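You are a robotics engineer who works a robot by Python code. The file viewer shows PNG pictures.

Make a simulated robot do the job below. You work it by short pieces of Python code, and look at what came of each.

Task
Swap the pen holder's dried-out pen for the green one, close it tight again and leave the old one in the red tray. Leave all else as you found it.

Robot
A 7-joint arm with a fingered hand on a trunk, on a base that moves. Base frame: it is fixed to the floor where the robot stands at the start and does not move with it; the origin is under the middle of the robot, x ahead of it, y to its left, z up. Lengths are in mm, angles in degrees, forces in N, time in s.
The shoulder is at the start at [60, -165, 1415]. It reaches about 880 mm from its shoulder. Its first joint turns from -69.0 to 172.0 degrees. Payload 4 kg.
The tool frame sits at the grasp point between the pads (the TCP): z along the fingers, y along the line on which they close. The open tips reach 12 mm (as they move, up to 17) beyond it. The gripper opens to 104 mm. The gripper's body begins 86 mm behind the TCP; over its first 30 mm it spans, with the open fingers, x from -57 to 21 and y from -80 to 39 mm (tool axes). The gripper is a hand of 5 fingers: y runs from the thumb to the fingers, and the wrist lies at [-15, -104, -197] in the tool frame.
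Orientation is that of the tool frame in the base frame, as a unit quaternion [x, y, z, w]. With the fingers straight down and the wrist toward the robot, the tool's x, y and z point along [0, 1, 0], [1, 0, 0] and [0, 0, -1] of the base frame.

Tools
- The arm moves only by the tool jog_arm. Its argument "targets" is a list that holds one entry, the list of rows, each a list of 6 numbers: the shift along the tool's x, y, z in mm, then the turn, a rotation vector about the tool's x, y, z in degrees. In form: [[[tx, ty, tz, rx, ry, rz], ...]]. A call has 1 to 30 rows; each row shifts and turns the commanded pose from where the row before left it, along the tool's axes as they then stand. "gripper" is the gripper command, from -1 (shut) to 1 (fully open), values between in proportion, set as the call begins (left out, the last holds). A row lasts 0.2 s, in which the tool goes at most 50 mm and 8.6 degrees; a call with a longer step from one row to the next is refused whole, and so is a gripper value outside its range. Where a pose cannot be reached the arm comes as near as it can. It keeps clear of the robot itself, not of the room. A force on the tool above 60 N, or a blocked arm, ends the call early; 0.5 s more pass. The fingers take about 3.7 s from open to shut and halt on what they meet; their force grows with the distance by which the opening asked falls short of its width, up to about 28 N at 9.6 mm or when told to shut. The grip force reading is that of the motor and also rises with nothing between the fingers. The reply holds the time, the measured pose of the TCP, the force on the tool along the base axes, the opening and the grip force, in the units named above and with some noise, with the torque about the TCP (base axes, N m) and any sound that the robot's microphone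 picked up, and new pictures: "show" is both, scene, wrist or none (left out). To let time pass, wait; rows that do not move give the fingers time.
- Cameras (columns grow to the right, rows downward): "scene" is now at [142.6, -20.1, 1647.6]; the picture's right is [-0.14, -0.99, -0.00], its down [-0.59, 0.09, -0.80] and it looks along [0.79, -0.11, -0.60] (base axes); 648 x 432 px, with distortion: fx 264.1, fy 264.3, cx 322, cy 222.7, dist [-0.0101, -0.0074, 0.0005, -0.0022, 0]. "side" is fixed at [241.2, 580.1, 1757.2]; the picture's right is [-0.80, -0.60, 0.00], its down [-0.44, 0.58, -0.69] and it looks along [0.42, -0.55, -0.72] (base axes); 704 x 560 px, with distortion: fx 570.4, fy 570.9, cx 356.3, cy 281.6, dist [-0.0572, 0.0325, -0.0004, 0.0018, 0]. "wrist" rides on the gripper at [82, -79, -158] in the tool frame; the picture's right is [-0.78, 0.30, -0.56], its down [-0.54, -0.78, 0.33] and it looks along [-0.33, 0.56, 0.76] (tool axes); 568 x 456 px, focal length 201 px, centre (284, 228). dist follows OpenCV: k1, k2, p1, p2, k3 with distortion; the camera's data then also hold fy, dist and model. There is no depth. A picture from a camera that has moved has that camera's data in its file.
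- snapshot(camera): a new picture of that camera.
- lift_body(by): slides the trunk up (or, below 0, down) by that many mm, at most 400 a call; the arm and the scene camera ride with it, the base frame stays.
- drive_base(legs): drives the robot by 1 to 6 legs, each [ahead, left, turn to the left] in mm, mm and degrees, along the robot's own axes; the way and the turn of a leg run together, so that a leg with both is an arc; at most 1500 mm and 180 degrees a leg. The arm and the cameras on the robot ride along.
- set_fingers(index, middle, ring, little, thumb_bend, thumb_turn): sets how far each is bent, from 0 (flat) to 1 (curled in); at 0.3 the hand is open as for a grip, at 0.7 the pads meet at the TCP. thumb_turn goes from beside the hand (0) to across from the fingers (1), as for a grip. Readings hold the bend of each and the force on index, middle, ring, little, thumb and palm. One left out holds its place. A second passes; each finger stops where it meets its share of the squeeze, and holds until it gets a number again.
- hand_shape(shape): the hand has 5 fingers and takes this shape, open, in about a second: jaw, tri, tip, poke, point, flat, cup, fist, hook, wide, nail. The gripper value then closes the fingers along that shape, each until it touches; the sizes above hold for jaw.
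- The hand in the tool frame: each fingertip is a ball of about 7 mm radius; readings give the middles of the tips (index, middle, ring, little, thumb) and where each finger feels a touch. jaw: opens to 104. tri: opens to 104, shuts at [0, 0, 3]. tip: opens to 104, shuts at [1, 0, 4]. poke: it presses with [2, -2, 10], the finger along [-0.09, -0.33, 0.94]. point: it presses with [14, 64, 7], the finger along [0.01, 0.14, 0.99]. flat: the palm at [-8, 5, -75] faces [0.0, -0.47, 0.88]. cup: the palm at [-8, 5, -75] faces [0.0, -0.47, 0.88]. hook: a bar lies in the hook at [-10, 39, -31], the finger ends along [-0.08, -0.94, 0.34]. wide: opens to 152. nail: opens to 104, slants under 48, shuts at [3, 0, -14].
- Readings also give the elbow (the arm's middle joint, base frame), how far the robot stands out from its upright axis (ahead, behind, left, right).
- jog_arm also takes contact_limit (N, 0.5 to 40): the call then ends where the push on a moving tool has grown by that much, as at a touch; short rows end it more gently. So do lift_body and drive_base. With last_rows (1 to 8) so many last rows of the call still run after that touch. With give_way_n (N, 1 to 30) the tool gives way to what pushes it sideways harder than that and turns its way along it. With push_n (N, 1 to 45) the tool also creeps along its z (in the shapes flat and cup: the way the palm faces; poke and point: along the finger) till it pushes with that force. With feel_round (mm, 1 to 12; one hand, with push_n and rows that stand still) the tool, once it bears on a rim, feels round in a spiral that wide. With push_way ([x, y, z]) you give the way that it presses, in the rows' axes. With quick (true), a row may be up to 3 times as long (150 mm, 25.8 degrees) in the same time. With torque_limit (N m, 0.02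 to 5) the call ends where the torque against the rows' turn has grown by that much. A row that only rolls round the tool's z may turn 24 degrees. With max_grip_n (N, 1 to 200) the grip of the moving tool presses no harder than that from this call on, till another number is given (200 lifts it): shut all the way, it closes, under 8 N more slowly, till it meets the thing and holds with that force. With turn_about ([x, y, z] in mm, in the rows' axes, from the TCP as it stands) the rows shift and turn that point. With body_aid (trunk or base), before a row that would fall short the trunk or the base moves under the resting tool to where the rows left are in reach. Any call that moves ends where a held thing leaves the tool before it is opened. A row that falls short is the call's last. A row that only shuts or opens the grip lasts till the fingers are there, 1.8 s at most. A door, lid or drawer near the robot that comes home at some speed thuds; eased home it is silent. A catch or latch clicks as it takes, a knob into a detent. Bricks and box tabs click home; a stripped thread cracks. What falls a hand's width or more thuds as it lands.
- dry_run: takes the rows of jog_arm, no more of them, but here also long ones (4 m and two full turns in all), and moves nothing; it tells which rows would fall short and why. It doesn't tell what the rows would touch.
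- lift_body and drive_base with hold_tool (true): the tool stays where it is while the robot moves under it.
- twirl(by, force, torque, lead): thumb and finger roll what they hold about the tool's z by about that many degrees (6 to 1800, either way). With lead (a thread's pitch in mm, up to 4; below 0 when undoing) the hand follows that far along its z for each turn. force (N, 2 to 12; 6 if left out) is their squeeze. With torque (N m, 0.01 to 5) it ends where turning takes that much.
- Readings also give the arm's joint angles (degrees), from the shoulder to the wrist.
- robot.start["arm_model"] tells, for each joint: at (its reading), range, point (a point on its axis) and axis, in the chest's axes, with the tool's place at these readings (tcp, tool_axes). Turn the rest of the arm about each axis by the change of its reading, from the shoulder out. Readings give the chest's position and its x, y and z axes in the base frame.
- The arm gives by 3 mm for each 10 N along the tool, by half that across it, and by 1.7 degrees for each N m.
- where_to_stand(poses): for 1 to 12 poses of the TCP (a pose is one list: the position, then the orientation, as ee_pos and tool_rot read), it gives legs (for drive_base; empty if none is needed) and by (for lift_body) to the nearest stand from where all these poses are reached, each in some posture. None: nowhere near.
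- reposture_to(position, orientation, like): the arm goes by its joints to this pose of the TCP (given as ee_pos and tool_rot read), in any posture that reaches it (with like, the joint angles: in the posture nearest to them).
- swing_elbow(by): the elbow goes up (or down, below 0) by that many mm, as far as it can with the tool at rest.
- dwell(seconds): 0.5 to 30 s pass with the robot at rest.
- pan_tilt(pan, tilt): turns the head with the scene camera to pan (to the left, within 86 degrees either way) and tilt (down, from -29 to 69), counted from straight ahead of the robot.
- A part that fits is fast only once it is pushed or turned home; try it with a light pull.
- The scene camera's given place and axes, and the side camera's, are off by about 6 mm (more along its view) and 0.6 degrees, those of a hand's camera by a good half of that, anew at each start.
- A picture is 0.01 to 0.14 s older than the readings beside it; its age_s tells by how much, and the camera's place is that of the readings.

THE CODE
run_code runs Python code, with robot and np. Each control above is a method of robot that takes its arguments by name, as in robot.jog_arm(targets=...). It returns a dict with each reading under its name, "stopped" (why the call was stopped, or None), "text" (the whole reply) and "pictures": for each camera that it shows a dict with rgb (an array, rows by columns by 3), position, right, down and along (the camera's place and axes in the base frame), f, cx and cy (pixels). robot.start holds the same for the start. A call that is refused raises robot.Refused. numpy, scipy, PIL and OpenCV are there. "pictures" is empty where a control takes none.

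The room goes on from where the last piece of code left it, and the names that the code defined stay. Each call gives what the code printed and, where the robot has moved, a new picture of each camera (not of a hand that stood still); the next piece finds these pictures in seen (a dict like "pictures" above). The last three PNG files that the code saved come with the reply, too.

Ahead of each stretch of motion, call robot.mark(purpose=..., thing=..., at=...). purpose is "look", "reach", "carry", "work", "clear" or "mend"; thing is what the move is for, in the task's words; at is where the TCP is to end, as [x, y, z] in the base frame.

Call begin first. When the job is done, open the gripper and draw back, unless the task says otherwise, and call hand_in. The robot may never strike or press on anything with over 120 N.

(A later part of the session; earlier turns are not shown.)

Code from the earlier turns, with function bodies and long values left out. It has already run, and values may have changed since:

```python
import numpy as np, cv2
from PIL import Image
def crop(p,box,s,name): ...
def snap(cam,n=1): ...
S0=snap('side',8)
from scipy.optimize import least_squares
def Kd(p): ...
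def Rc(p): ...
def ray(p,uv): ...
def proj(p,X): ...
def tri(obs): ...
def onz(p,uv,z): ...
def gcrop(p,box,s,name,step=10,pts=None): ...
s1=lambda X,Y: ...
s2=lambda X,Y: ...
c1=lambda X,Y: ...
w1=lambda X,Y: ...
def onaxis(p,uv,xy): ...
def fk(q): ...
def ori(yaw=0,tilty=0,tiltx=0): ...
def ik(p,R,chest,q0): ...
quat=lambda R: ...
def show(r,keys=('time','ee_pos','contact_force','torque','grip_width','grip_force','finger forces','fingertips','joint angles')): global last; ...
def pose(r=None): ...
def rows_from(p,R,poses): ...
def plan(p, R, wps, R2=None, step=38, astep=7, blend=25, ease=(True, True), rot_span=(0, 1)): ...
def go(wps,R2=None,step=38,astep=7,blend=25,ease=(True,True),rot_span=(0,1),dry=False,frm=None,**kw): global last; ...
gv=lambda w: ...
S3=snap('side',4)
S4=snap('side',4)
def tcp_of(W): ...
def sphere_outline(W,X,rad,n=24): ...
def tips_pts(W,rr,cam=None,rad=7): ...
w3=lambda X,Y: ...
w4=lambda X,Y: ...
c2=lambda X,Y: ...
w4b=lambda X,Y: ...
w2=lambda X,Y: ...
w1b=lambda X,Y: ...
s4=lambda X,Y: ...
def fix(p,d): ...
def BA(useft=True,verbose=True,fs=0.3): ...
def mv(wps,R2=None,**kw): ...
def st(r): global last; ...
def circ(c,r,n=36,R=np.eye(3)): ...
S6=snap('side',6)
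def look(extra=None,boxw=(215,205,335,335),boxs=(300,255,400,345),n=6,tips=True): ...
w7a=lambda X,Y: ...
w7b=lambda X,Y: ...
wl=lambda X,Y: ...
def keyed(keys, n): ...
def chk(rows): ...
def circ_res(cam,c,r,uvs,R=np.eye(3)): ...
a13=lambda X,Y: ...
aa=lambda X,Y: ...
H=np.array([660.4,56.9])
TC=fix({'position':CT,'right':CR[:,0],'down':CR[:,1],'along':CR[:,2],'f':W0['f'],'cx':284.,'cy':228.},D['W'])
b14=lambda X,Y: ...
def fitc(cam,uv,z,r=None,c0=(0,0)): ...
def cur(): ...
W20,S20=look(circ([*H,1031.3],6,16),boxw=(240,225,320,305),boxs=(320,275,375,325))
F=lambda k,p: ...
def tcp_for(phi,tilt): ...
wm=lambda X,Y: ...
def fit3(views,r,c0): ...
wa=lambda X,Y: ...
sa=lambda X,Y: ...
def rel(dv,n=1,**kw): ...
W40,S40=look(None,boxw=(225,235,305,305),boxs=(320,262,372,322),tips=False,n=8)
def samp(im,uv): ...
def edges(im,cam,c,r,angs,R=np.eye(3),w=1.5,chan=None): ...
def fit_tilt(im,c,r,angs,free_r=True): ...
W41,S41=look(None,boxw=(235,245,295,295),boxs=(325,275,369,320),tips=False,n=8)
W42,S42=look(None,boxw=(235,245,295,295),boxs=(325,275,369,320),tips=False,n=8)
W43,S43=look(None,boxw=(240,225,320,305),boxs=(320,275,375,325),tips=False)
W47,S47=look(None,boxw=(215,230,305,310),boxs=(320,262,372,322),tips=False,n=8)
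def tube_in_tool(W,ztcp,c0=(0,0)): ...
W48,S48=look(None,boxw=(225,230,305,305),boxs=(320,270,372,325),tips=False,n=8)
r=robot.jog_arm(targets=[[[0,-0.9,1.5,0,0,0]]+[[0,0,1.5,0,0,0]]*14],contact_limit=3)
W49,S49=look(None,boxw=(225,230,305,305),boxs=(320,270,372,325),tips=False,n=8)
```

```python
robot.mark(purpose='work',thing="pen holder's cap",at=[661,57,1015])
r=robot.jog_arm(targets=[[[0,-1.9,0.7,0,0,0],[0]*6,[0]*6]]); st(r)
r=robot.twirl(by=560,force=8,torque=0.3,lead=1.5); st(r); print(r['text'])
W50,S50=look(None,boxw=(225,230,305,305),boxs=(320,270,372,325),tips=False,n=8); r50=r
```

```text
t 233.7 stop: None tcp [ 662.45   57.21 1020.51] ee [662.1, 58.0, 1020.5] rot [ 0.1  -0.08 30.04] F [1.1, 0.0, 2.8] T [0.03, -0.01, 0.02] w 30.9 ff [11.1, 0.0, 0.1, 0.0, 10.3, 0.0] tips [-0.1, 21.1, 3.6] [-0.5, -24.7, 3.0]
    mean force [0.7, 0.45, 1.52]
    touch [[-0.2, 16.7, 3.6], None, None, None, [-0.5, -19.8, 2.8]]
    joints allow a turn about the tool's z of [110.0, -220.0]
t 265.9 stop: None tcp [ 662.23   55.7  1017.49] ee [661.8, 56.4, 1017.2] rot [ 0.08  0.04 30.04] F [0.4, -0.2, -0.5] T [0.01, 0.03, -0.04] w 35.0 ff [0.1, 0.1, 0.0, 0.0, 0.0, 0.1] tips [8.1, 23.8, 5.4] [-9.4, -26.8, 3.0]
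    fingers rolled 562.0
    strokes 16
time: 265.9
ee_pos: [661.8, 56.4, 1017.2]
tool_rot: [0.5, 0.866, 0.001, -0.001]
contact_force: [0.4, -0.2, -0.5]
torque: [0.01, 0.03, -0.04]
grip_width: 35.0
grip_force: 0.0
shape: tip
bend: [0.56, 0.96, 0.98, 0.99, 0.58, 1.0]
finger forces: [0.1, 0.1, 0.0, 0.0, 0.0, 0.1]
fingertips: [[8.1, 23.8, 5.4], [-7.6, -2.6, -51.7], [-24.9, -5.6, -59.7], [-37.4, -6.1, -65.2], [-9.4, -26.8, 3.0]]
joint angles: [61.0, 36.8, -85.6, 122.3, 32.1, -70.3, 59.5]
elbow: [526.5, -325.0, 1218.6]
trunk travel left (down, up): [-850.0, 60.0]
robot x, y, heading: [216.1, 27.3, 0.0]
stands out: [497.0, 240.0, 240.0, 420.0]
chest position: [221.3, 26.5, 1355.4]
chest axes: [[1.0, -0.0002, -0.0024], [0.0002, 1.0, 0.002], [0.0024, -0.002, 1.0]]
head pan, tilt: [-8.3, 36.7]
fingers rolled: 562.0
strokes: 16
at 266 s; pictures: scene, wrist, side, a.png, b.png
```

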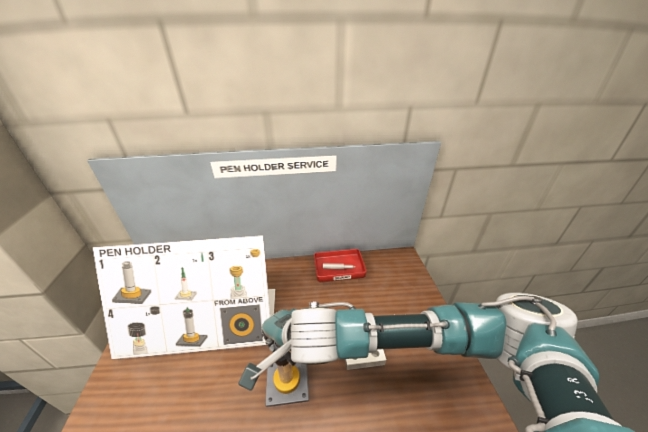

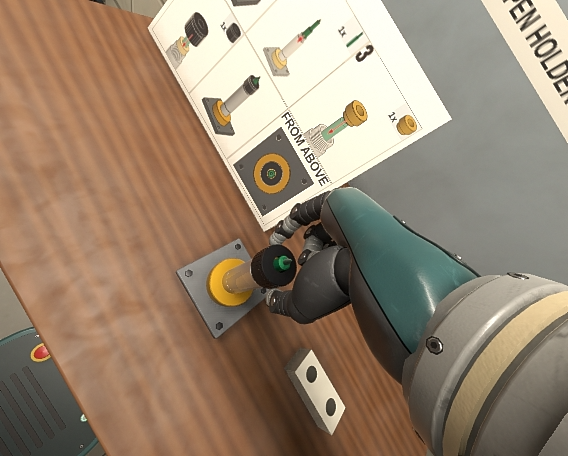

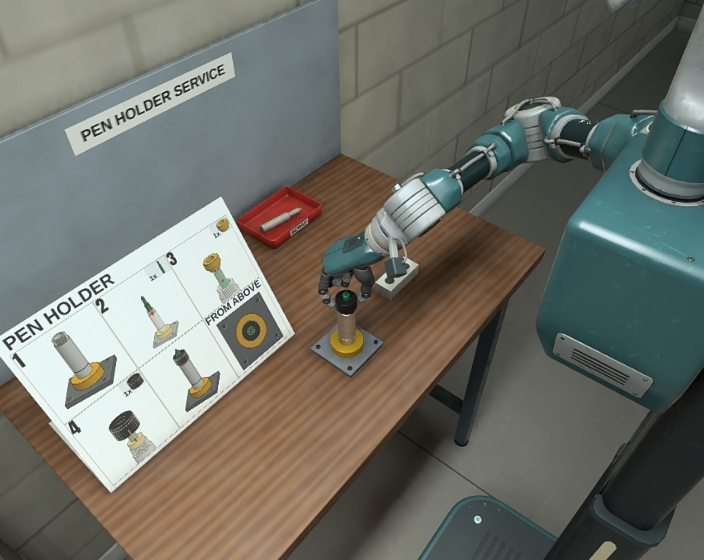

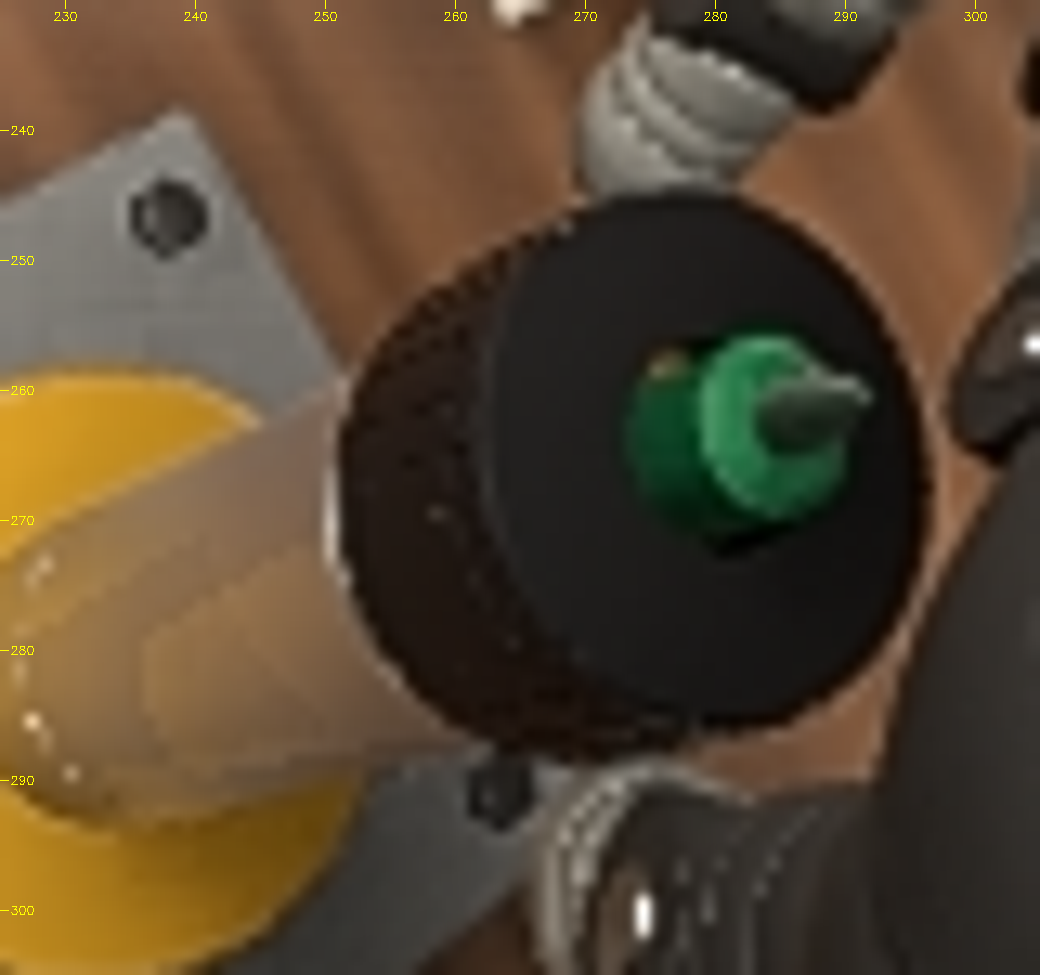

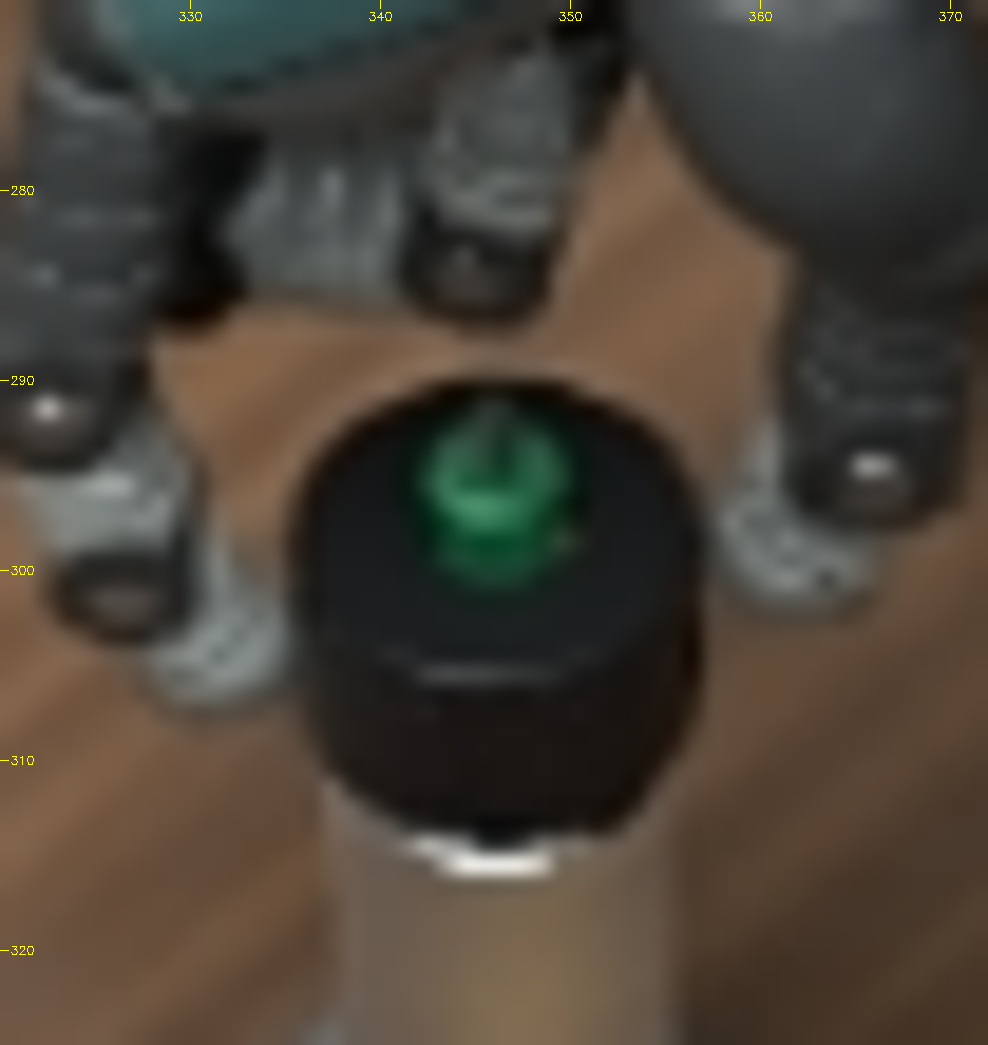

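```python
def cap_edge(S):
    # sub-pixel row of the cap's far top edge in the fixed side camera, left and right of the nib
    g=S['f32'][...,0]; out=[]
    for x in (339,340,341,351,352,353):
        col=g[285:299,x]; lo=col[-3:].mean(); i=np.argmin(np.diff(col)); hi=col[max(i-2,0)]; m=(lo+hi)/2
        j=[k for k in range(max(i-2,0),len(col)-1) if col[k]>=m>col[k+1]]
        out.append(285+j[0]+.5+(col[j[0]]-m)/(col[j[0]]-col[j[0]+1]) if j else np.nan)
    return np.round(out,2),round(float(np.nanmean(out)),2)
r=robot.twirl(by=950,force=8,torque=0.3,lead=1.0); st(r); print(r['text'][-300:])
W51,S51=look(None,boxw=(225,230,305,305),boxs=(320,270,372,325),tips=False,n=8); r51=r
for n,S in (('S0',S0),('S3',S3),('S4',S4),('S6',S6),('49',S49),('50',S50),('51',S51)): print(n,cap_edge(S))
```

```text
t 321.4 stop: None tcp [ 662.23   56.43 1014.9 ] ee [663.1, 57.0, 1013.9] rot [ 0.11  0.04 29.99] F [0.0, -0.2, 0.4] T [-0.02, 0.0, -0.03] w 31.9 ff [0.0, 0.0, 0.1, 0.0, 0.0, 0.0] tips [8.9, 24.9, 4.5] [-10.5, -25.2, 3.5]
    mean force [-1.47, -0.8, 0.02]
    fingers rolled 952.0
    strokes 27
vel left (down, up): [-850.0, 60.0]
robot x, y, heading: [216.1, 27.3, 0.0]
stands out: [497.0, 240.0, 240.0, 420.0]
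chest position: [221.3, 26.5, 1355.4]
chest axes: [[1.0, -0.0001, -0.0023], [0.0001, 1.0, 0.002], [0.0023, -0.002, 1.0]]
head pan, tilt: [-8.3, 36.7]
fingers rolled: 952.0
strokes: 27
S0 (array([292.86, 292.25, 291.9 , 291.96, 292.31, 293.  ], dtype=float32), 292.38)
S3 (array([292.86, 292.24, 291.86, 291.95, 292.3 , 293.  ], dtype=float32), 292.37)
S4 (array([292.86, 292.25, 291.88, 291.96, 292.31, 293.01], dtype=float32), 292.38)
S6 (array([292.9 , 292.29, 291.92, 291.97, 292.35, 293.03], dtype=float32), 292.41)
49 (array([290.43, 290.  , 289.41, 289.89, 290.24, 290.9 ], dtype=float32), 290.14)
50 (array([291.78, 291.25, 290.92, 291.  , 291.3 , 291.85], dtype=float32), 291.35)
51 (array([292.88, 292.31, 291.96, 292.07, 292.5 , 293.09], dtype=float32), 292.47)
at 322 s; pictures: scene, wrist, side, a.png, b.png
```

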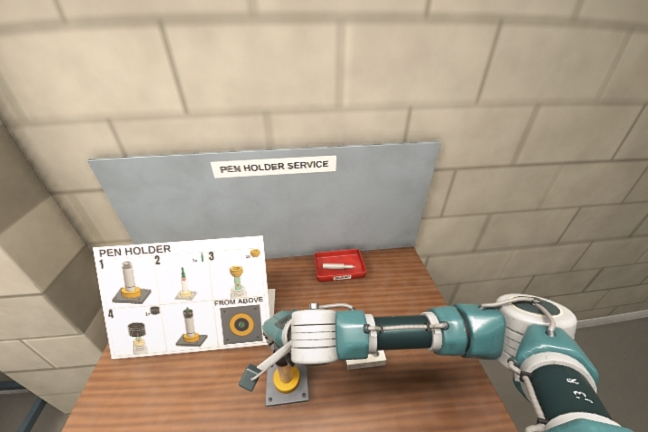

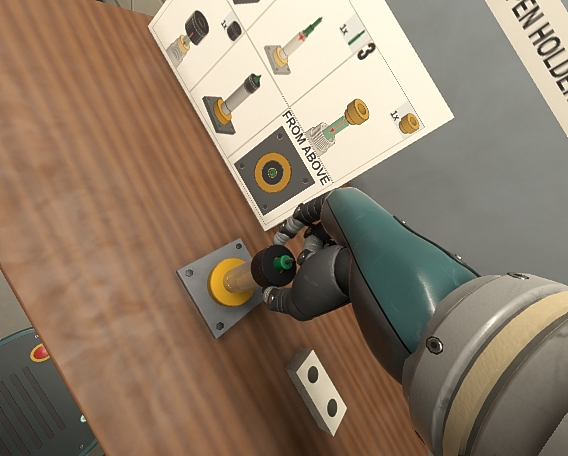

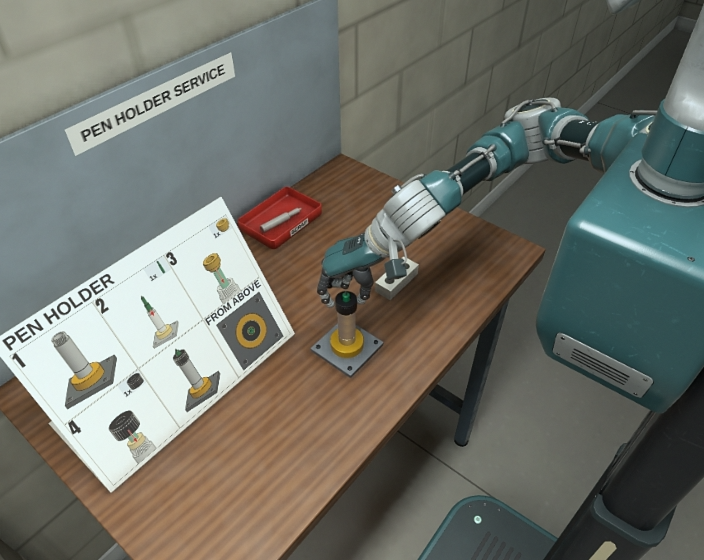

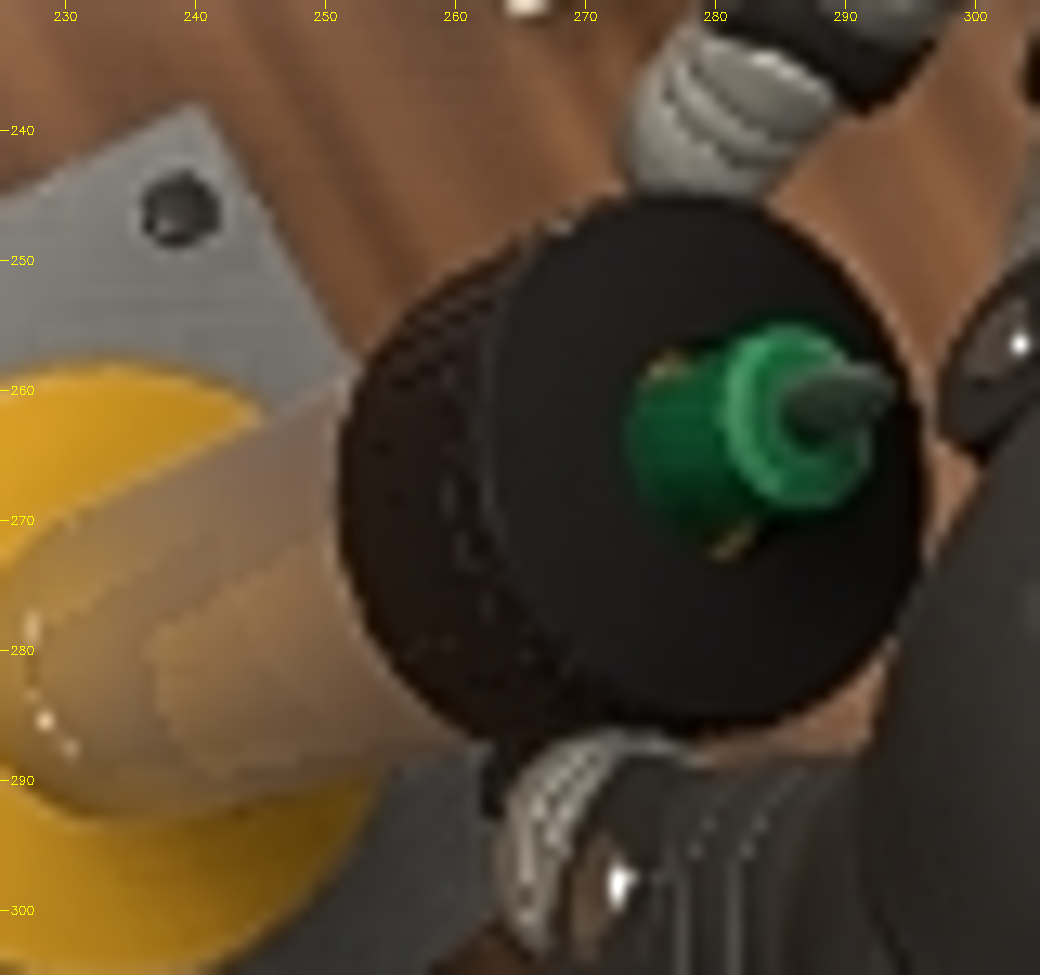

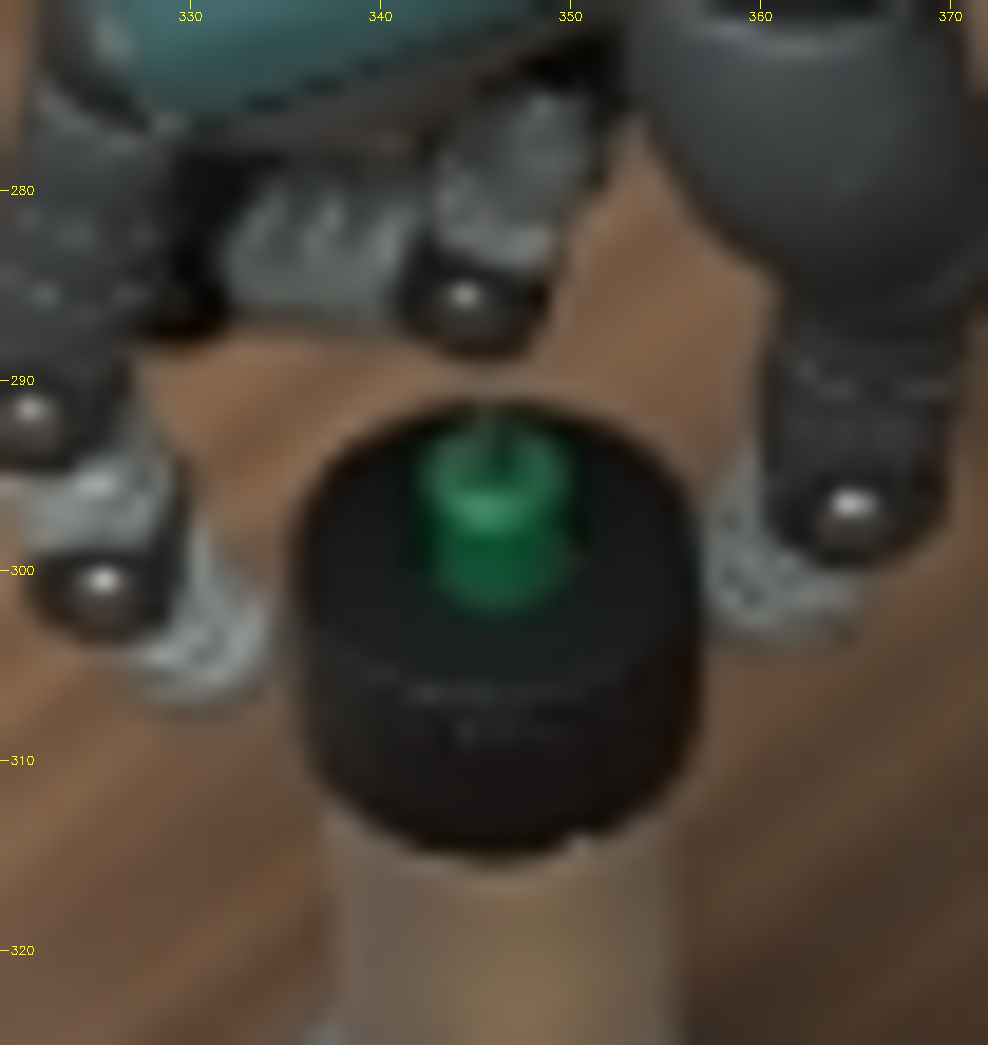

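```python
uv=edges(W51['f32'],TC,[0.5,-1,-6.8],18.4,np.arange(100,215,5),w=2.5); print(fitc(TC,uv,-6.8,r=18.4), onz(TC,(225+797/13,230+417/13),-16.8))
r=robot.jog_arm(targets=[[[0.4,-1.0,-1.5,0,0,0],[0]*6]],gripper=gv(43)); st(r)
r=robot.jog_arm(targets=[[[0]*6]*3],gripper=-1,max_grip_n=24); st(r); print(r['grip_force'])
W52,S52=look(None,boxw=(225,230,305,305),boxs=(320,270,372,325),tips=False,n=8); r52=r; print(cap_edge(S52))
```

```text
(array([ 1.2 , -1.78, 12.  ]), np.float64(1.5774526606347192)) [  1.42  -1.6  -16.8 ]
t 322.6 stop: None tcp [ 660.73   56.22 1016.82] ee [660.2, 56.1, 1016.9] rot [ 0.06  0.02 30.01] F [0.0, 0.3, 0.5] T [-0.03, 0.0, -0.03] w 42.2 ff [0.1, 0.0, 0.1, 0.0, 0.1, 0.0] tips [-0.4, 29.0, 3.5] [0.4, -29.3, 3.4]
    joints allow a turn about the tool's z of [110.0, -220.0]
t 324.4 stop: None tcp [ 659.28   57.87 1016.55] ee [660.3, 58.1, 1017.2] rot [ 0.18  0.18 30.28] F [0.9, 2.2, 0.4] T [-0.01, 0.03, 0.14] w 28.4 ff [23.0, 0.0, 0.1, 0.0, 22.2, 0.1] tips [-1.1, 22.1, 4.3] [-2.7, -23.1, 2.4]
    mean force [-0.01, -0.11, 0.25]
    touch [[-1.8, 17.6, 4.0], None, None, None, [-2.2, -18.3, 1.5]]
    joints allow a turn about the tool's z of [110.0, -220.0]
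24.3
(array([292.91, 292.33, 291.97, 292.07, 292.39, 293.1 ], dtype=float32), 292.46)
at 324 s; pictures: scene, wrist, side, a.png, b.png
```

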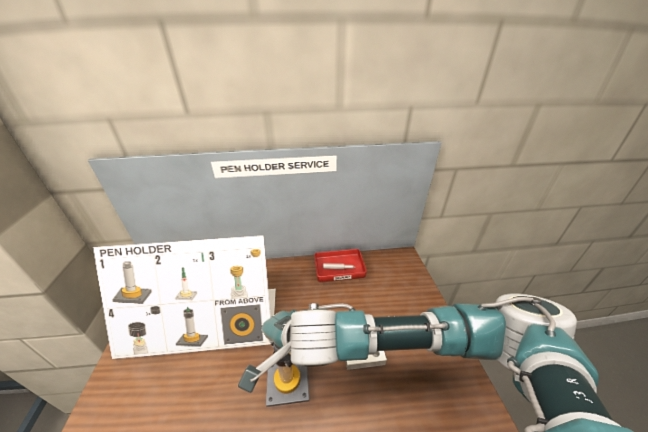

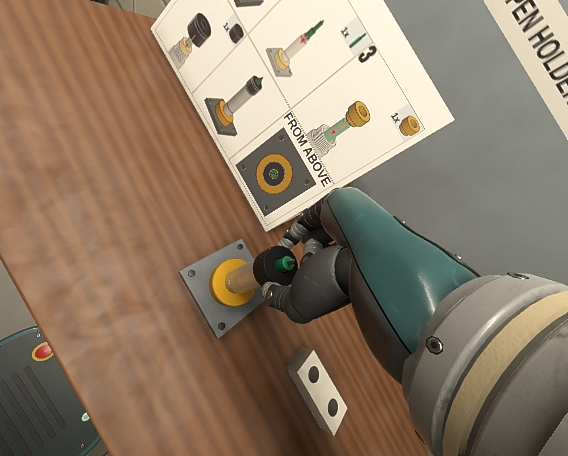

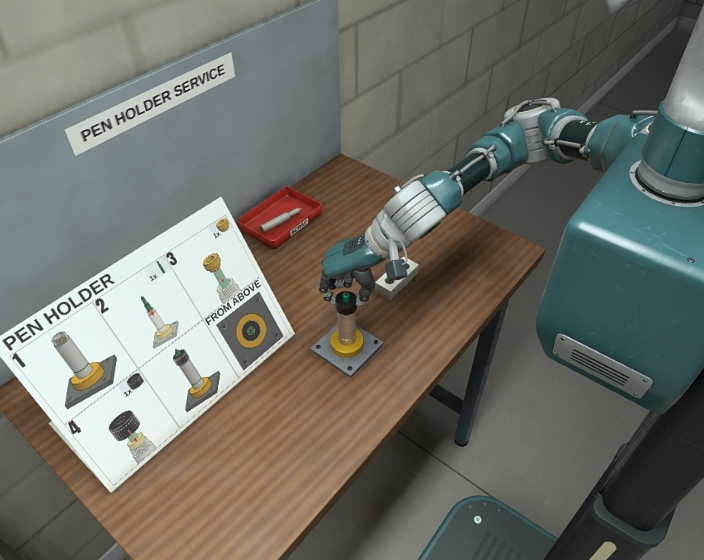

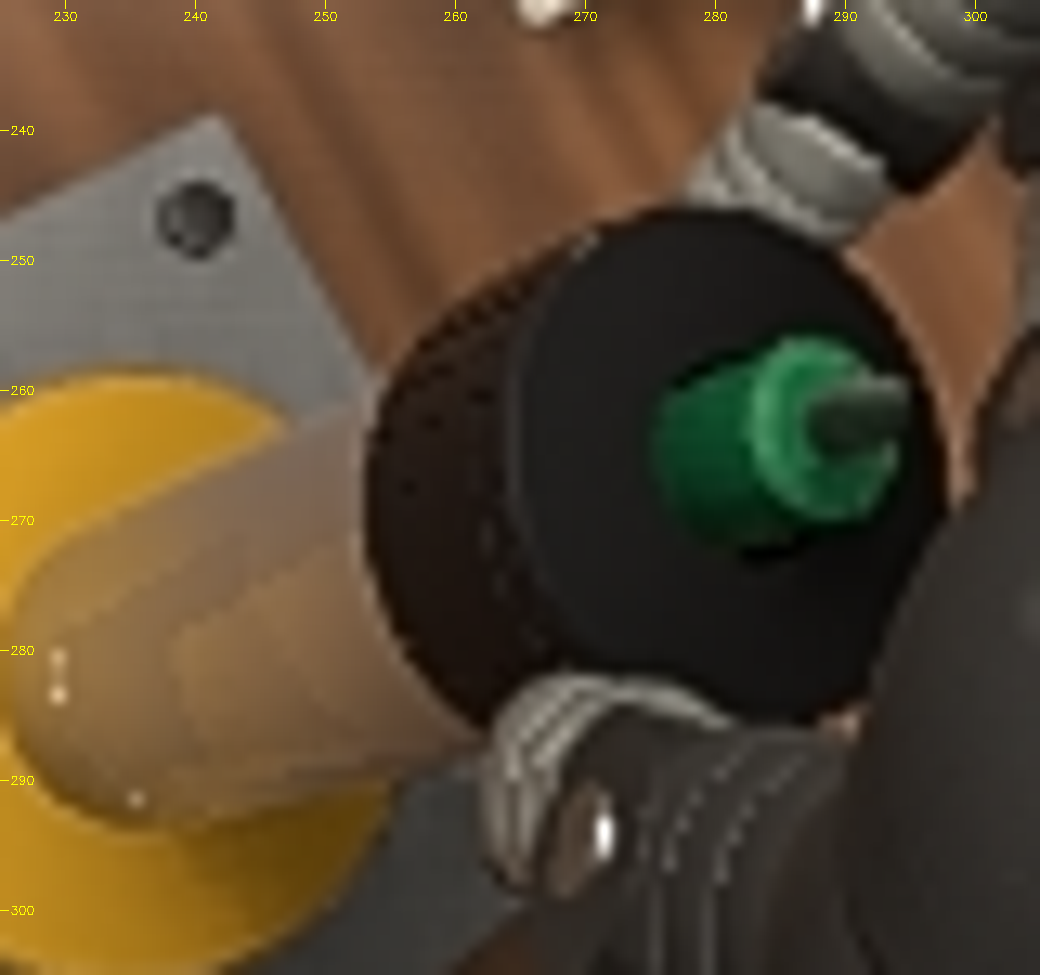

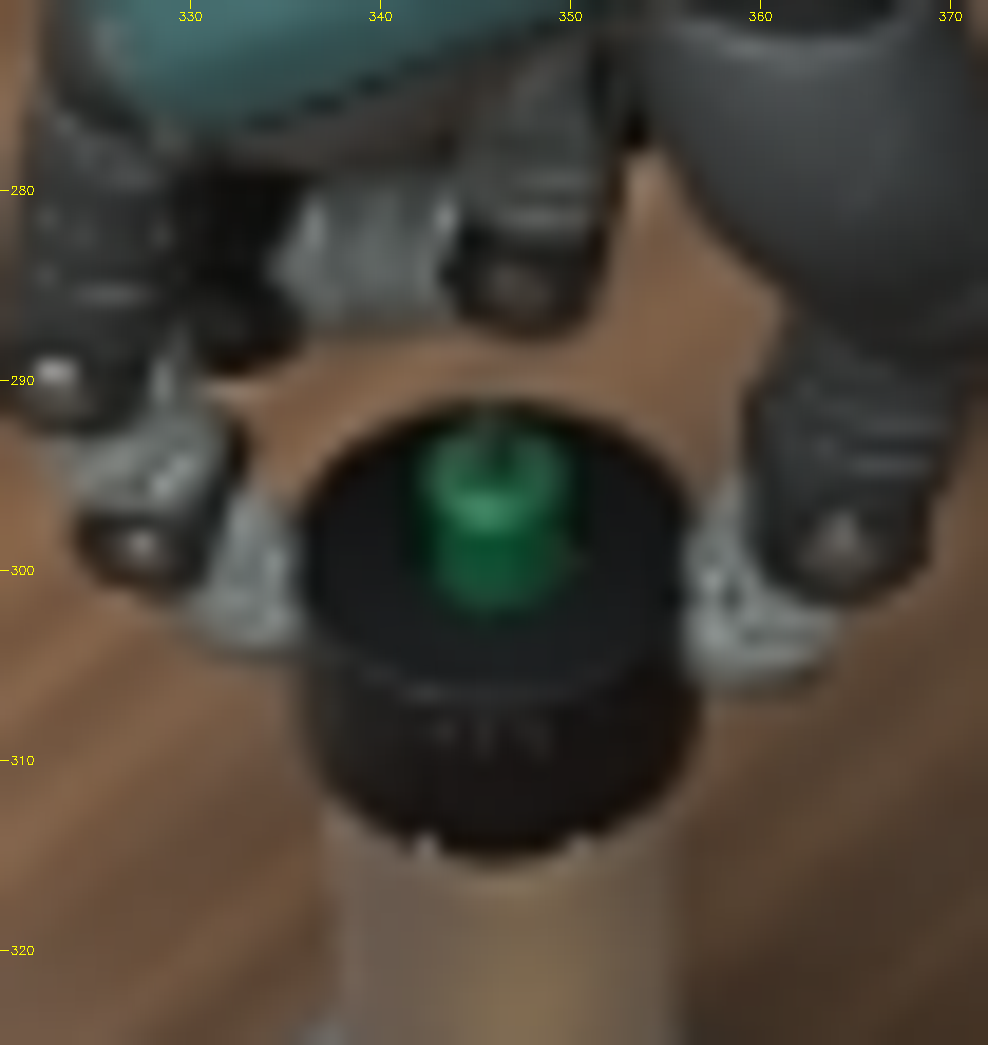

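```python
r=robot.jog_arm(targets=[[[0,0,0,0,0,1.5]]*30],torque_limit=0.3,turn_about=[-1.7,-0.4,0]); st(r); print(r['text'][-400:])
W53,S53=look(None,boxw=(225,230,305,305),boxs=(320,270,372,325),tips=False,n=8); r53=r; print(cap_edge(S53))
```

```text
t 329.9 stop: stopped in row 13: the torque grew by the amount asked; the commanded pose is now the measured one tcp [ 661.63   56.41 1016.67] ee [662.4, 56.1, 1017.1] rot [ 0.08  0.2  12.62] F [0.1, -2.6, 0.1] T [0.02, -0.03, 0.4] w 27.6 ff [23.3, 0.0, 0.0, 0.0, 24.3, 0.0] tips [1.4, 21.8, 3.8] [0.9, -22.9, 3.5]
    touch [[0.8, 18.1, 4.3], None, None, None, [1.3, -17.2, 3.3]]
    joints allow a turn about the tool's z of [90.0, -240.0]
    stopped in row 13 the torque grew by the amount asked; the commanded pose is now the measured one
's z of: [90.0, -240.0]
trunk travel left (down, up): [-850.0, 60.0]
robot x, y, heading: [216.1, 27.3, 0.0]
stands out: [490.0, 240.0, 240.0, 394.0]
chest position: [221.0, 25.7, 1355.2]
chest axes: [[1.0, -0.0001, -0.0022], [0.0001, 1.0, 0.0023], [0.0022, -0.0023, 1.0]]
head pan, tilt: [-8.3, 36.7]
stopped in row 13: the torque grew by the amount asked; the commanded pose is now the measured one
(array([292.89, 292.3 , 291.95, 292.09, 292.5 , 293.14], dtype=float32), 292.48)
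at 330 s; pictures: scene, wrist, side, a.png, b.png
```

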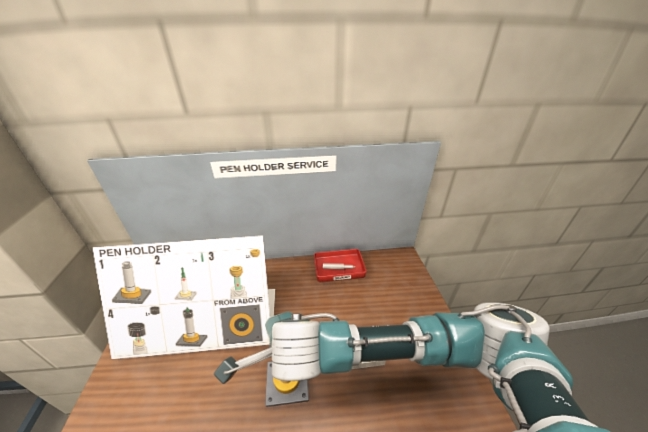

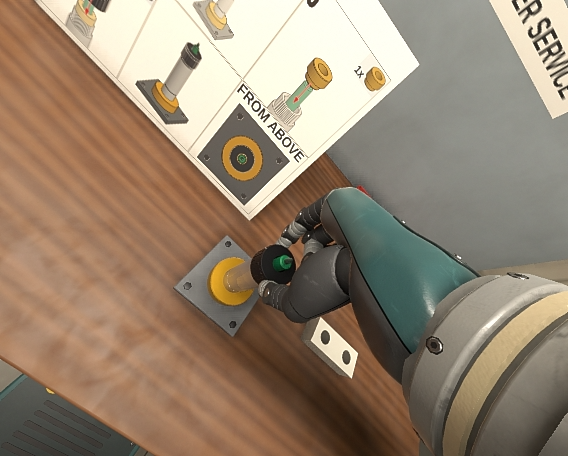

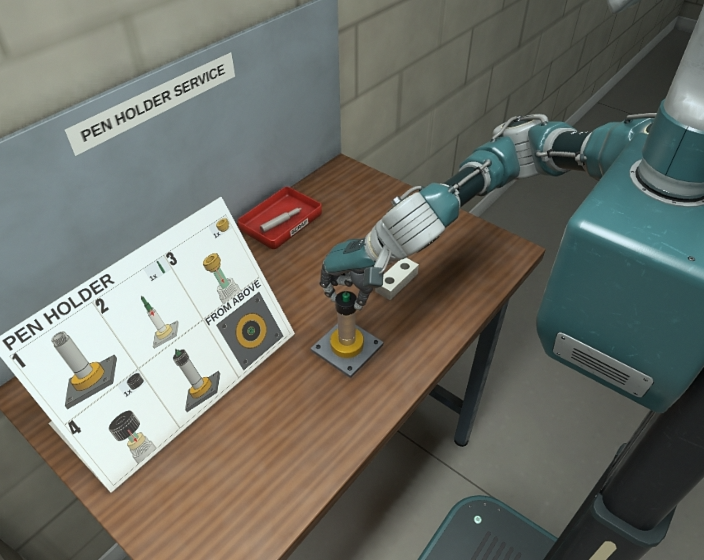

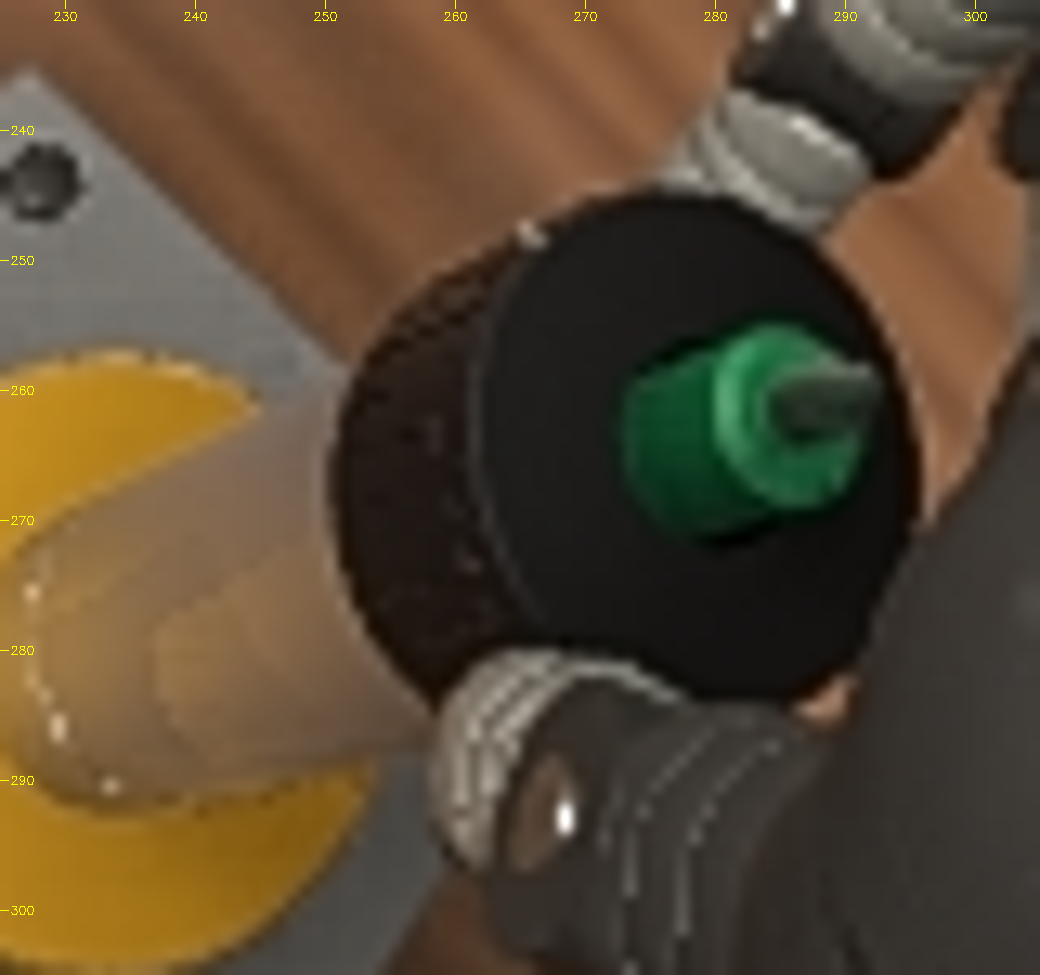

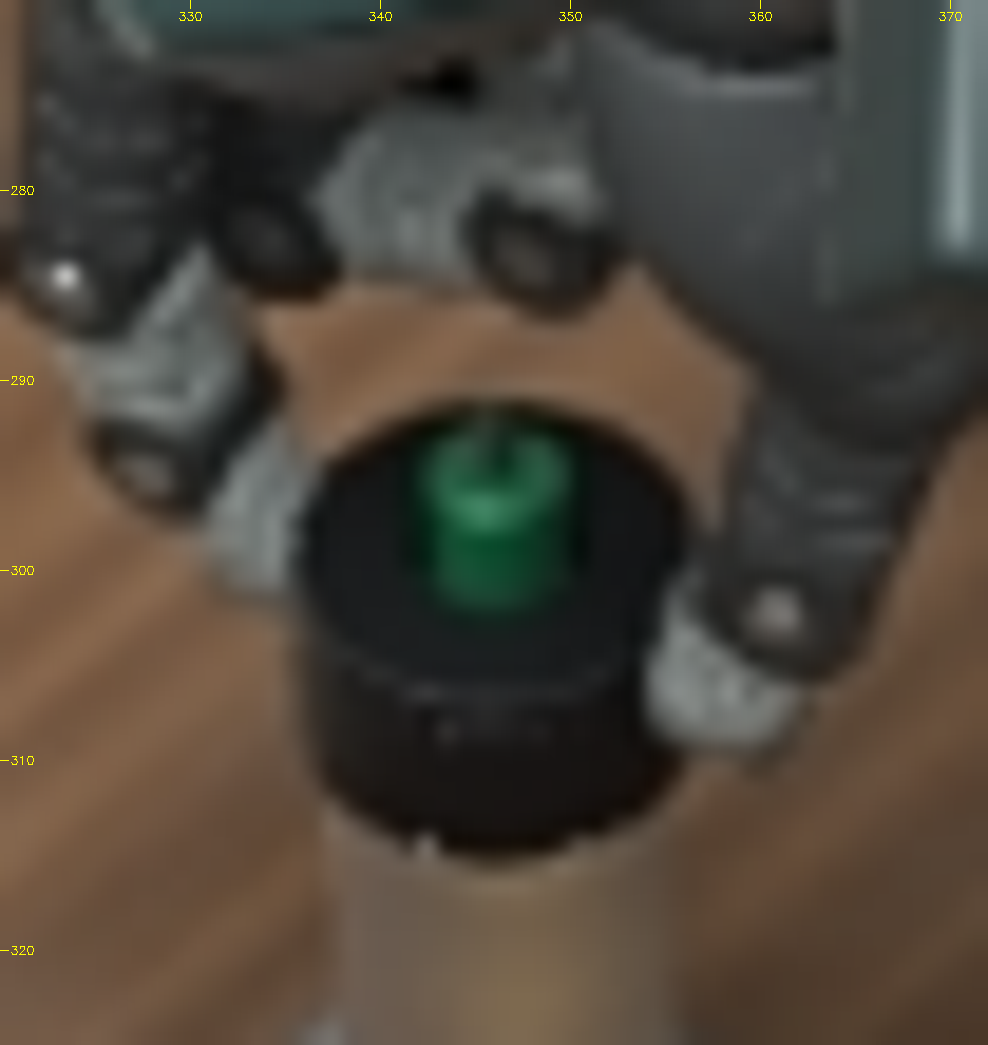

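```python
r=robot.jog_arm(targets=[[[0,0,0,0,0,1.2]]*12],torque_limit=0.17); st(r); print(r['text'][-200:])
W54,S54=look(None,boxw=(225,230,305,305),boxs=(320,270,372,325),tips=False,n=8); r54=r; print(cap_edge(S54))
```

```text
t 334.9 stop: stopped in row 12: the torque grew by the amount asked; the commanded pose is now the measured one tcp [ 662.24   55.96 1017.06] ee [662.4, 56.5, 1017.0] rot [0.06 0.23 1.3 ] F [-1.4, -1.3, 0.9] T [-0.03, -0.05, 0.52] w 29.5 ff [24.5, 0.1, 0.0, 0.0, 25.6, 0.0] tips [1.8, 21.7, 3.9] [0.9, -22.9, 3.5]
    touch [[0.6, 18.7, 3.8], None, None, None, [2.2, -18.9, 3.1]]
    joints allow a turn about the tool's z of [80.0, -250.0]
    stopped in row 12 the torque grew by the amount asked; the commanded pose is now the measured one
[[1.0, -0.0001, -0.0021], [0.0001, 1.0, 0.0021], [0.0021, -0.0021, 1.0]]
head pan, tilt: [-8.3, 36.7]
stopped in row 12: the torque grew by the amount asked; the commanded pose is now the measured one
(array([292.88, 292.28, 291.96, 292.49, 292.6 , 293.23], dtype=float32), 292.57)
at 335 s; pictures: scene, wrist, side, a.png, b.png
```

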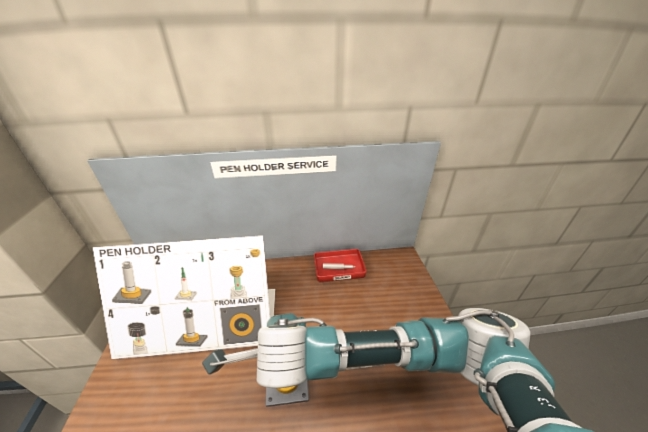

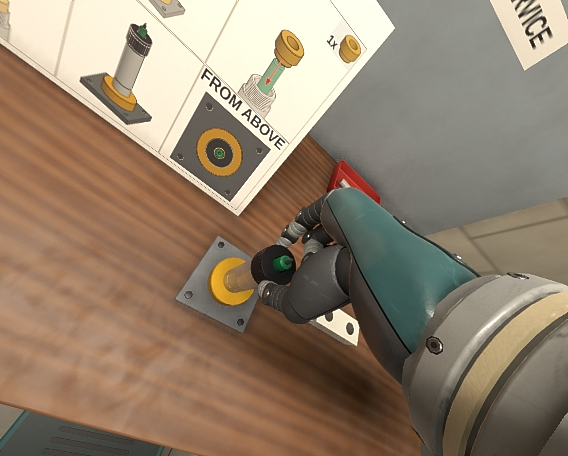

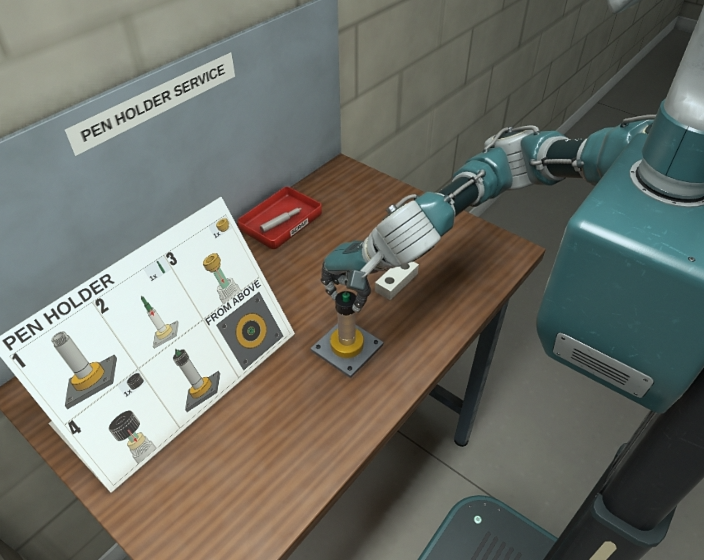

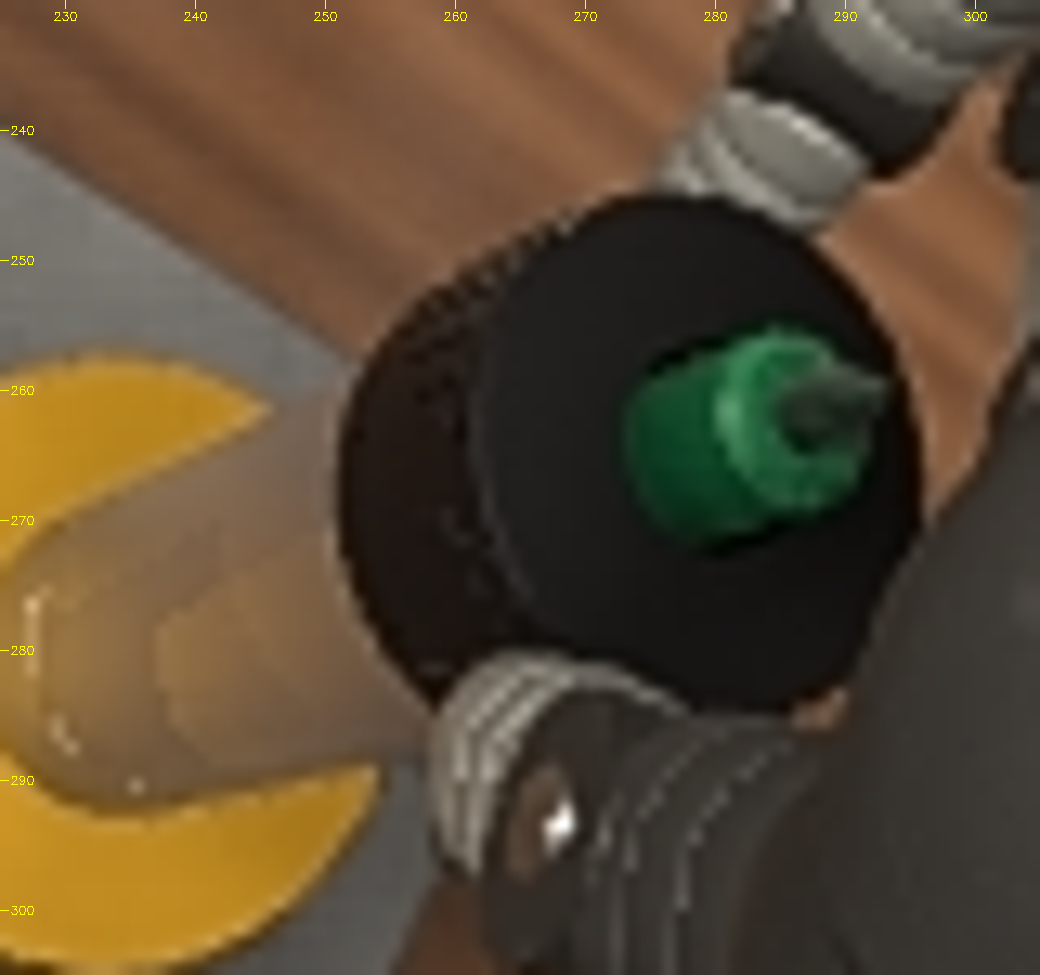

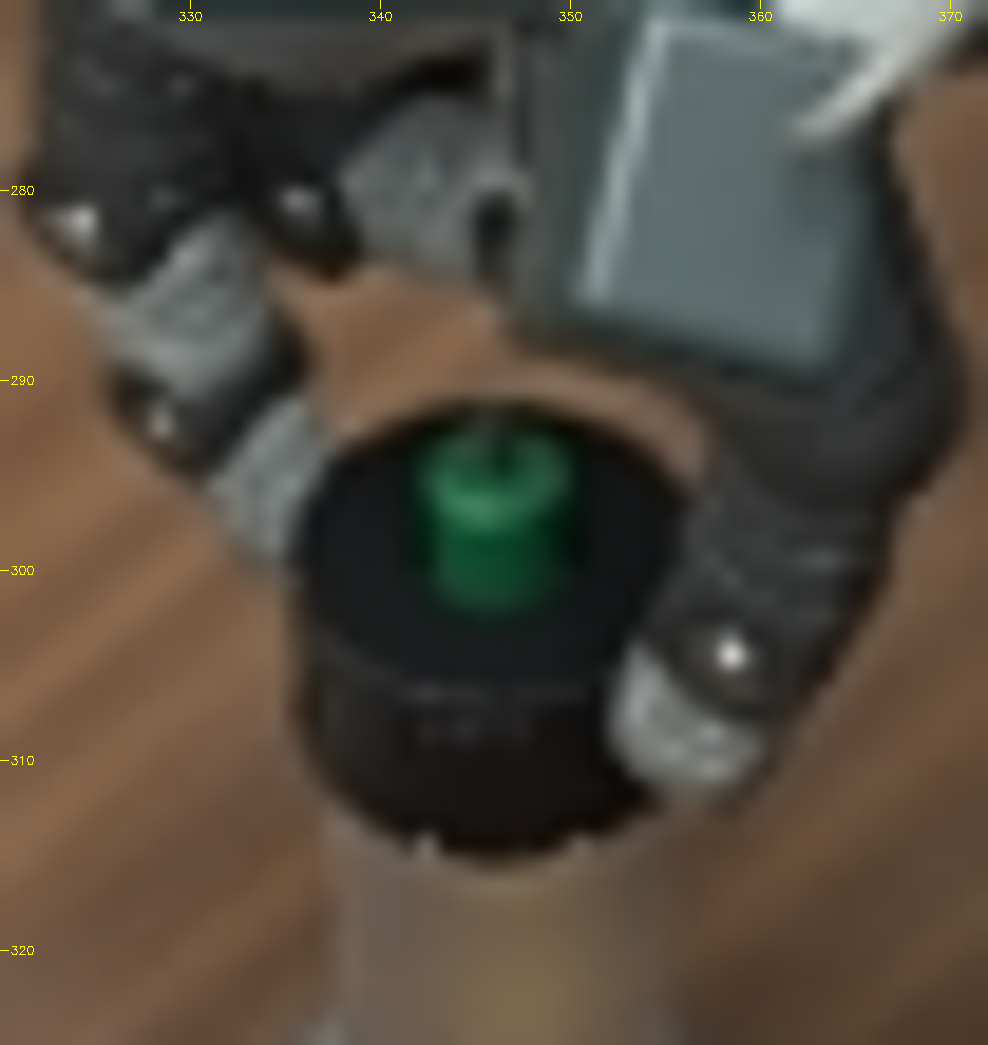

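```python
robot.mark(purpose='clear',thing="pen holder's cap",at=[640,-130,1130])
r=robot.jog_arm(targets=[[[0]*6]],gripper=gv(44)); st(r)
p,R=cur()
wps=[[p[0],p[1],1100],[650,-230,1130]]
t=mv(wps,ori(10),step=30,blend=35,dry=True); print(t)
if t.startswith('every'):
    robot.mark(purpose='clear',thing="pen holder's cap",at=[650,-230,1130])
    r=mv(wps,ori(10),step=30,blend=35,gripper=gv(80))
S55=snap('side',10); C55=snap('scene',8); print(cap_edge(S55),cap_edge(S0))
a=[np.array(Image.fromarray(S['rgb']).crop((322,280,372,340)).resize((600,720),Image.BICUBIC)) for S in (S0,S55)]
Image.fromarray(np.hstack(a)).save('a.png')
a=[np.array(Image.fromarray(S['rgb']).crop((200,170,460,390)).resize((780,660),Image.BICUBIC)) for S in (S0,S55)]
Image.fromarray(np.hstack(a)).save('b.png')
```

```text
t 336.4 stop: None tcp [ 662.02   56.03 1016.71] ee [662.4, 56.3, 1016.6] rot [0.13 0.39 0.34] F [-0.2, -1.0, 0.2] T [-0.01, 0.02, 0.02] w 43.5 ff [0.0, 0.0, 0.0, 0.0, 0.1, 0.0] tips [0.5, 29.0, 3.6] [0.5, -29.8, 3.1]
    mean force [0.1, -0.64, 0.34]
    joints allow a turn about the tool's z of [80.0, -250.0]
every row is in reach
fingertips at the last pose, as now bent (base frame): [[678.0, -224.0, 1126.0], [647.0, -238.0, 1178.0], [647.0, -255.0, 1187.0], [647.0, -266.0, 1193.0], [620.0, -234.0, 1127.0]]
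t 340.3 stop: None tcp [ 648.86 -229.16 1129.04] ee [648.6, -228.6, 1128.9] rot [-0.04 -0.11 10.27] F [-0.9, 0.3, -0.5] T [0.0, -0.01, -0.01] w 81.6 ff [0.0, 0.0, 0.1, 0.0, 0.0, 0.1] tips [0.1, 47.5, 4.1] [-0.1, -47.8, 3.5]
    joints allow a turn about the tool's z of [120.0, -210.0]
(array([292.87, 292.28, 291.95, 291.96, 292.33, 292.99], dtype=float32), 292.4) (array([292.86, 292.25, 291.9 , 291.96, 292.31, 293.  ], dtype=float32), 292.38)
at 340 s; pictures: scene, wrist, side, a.png, b.png
```

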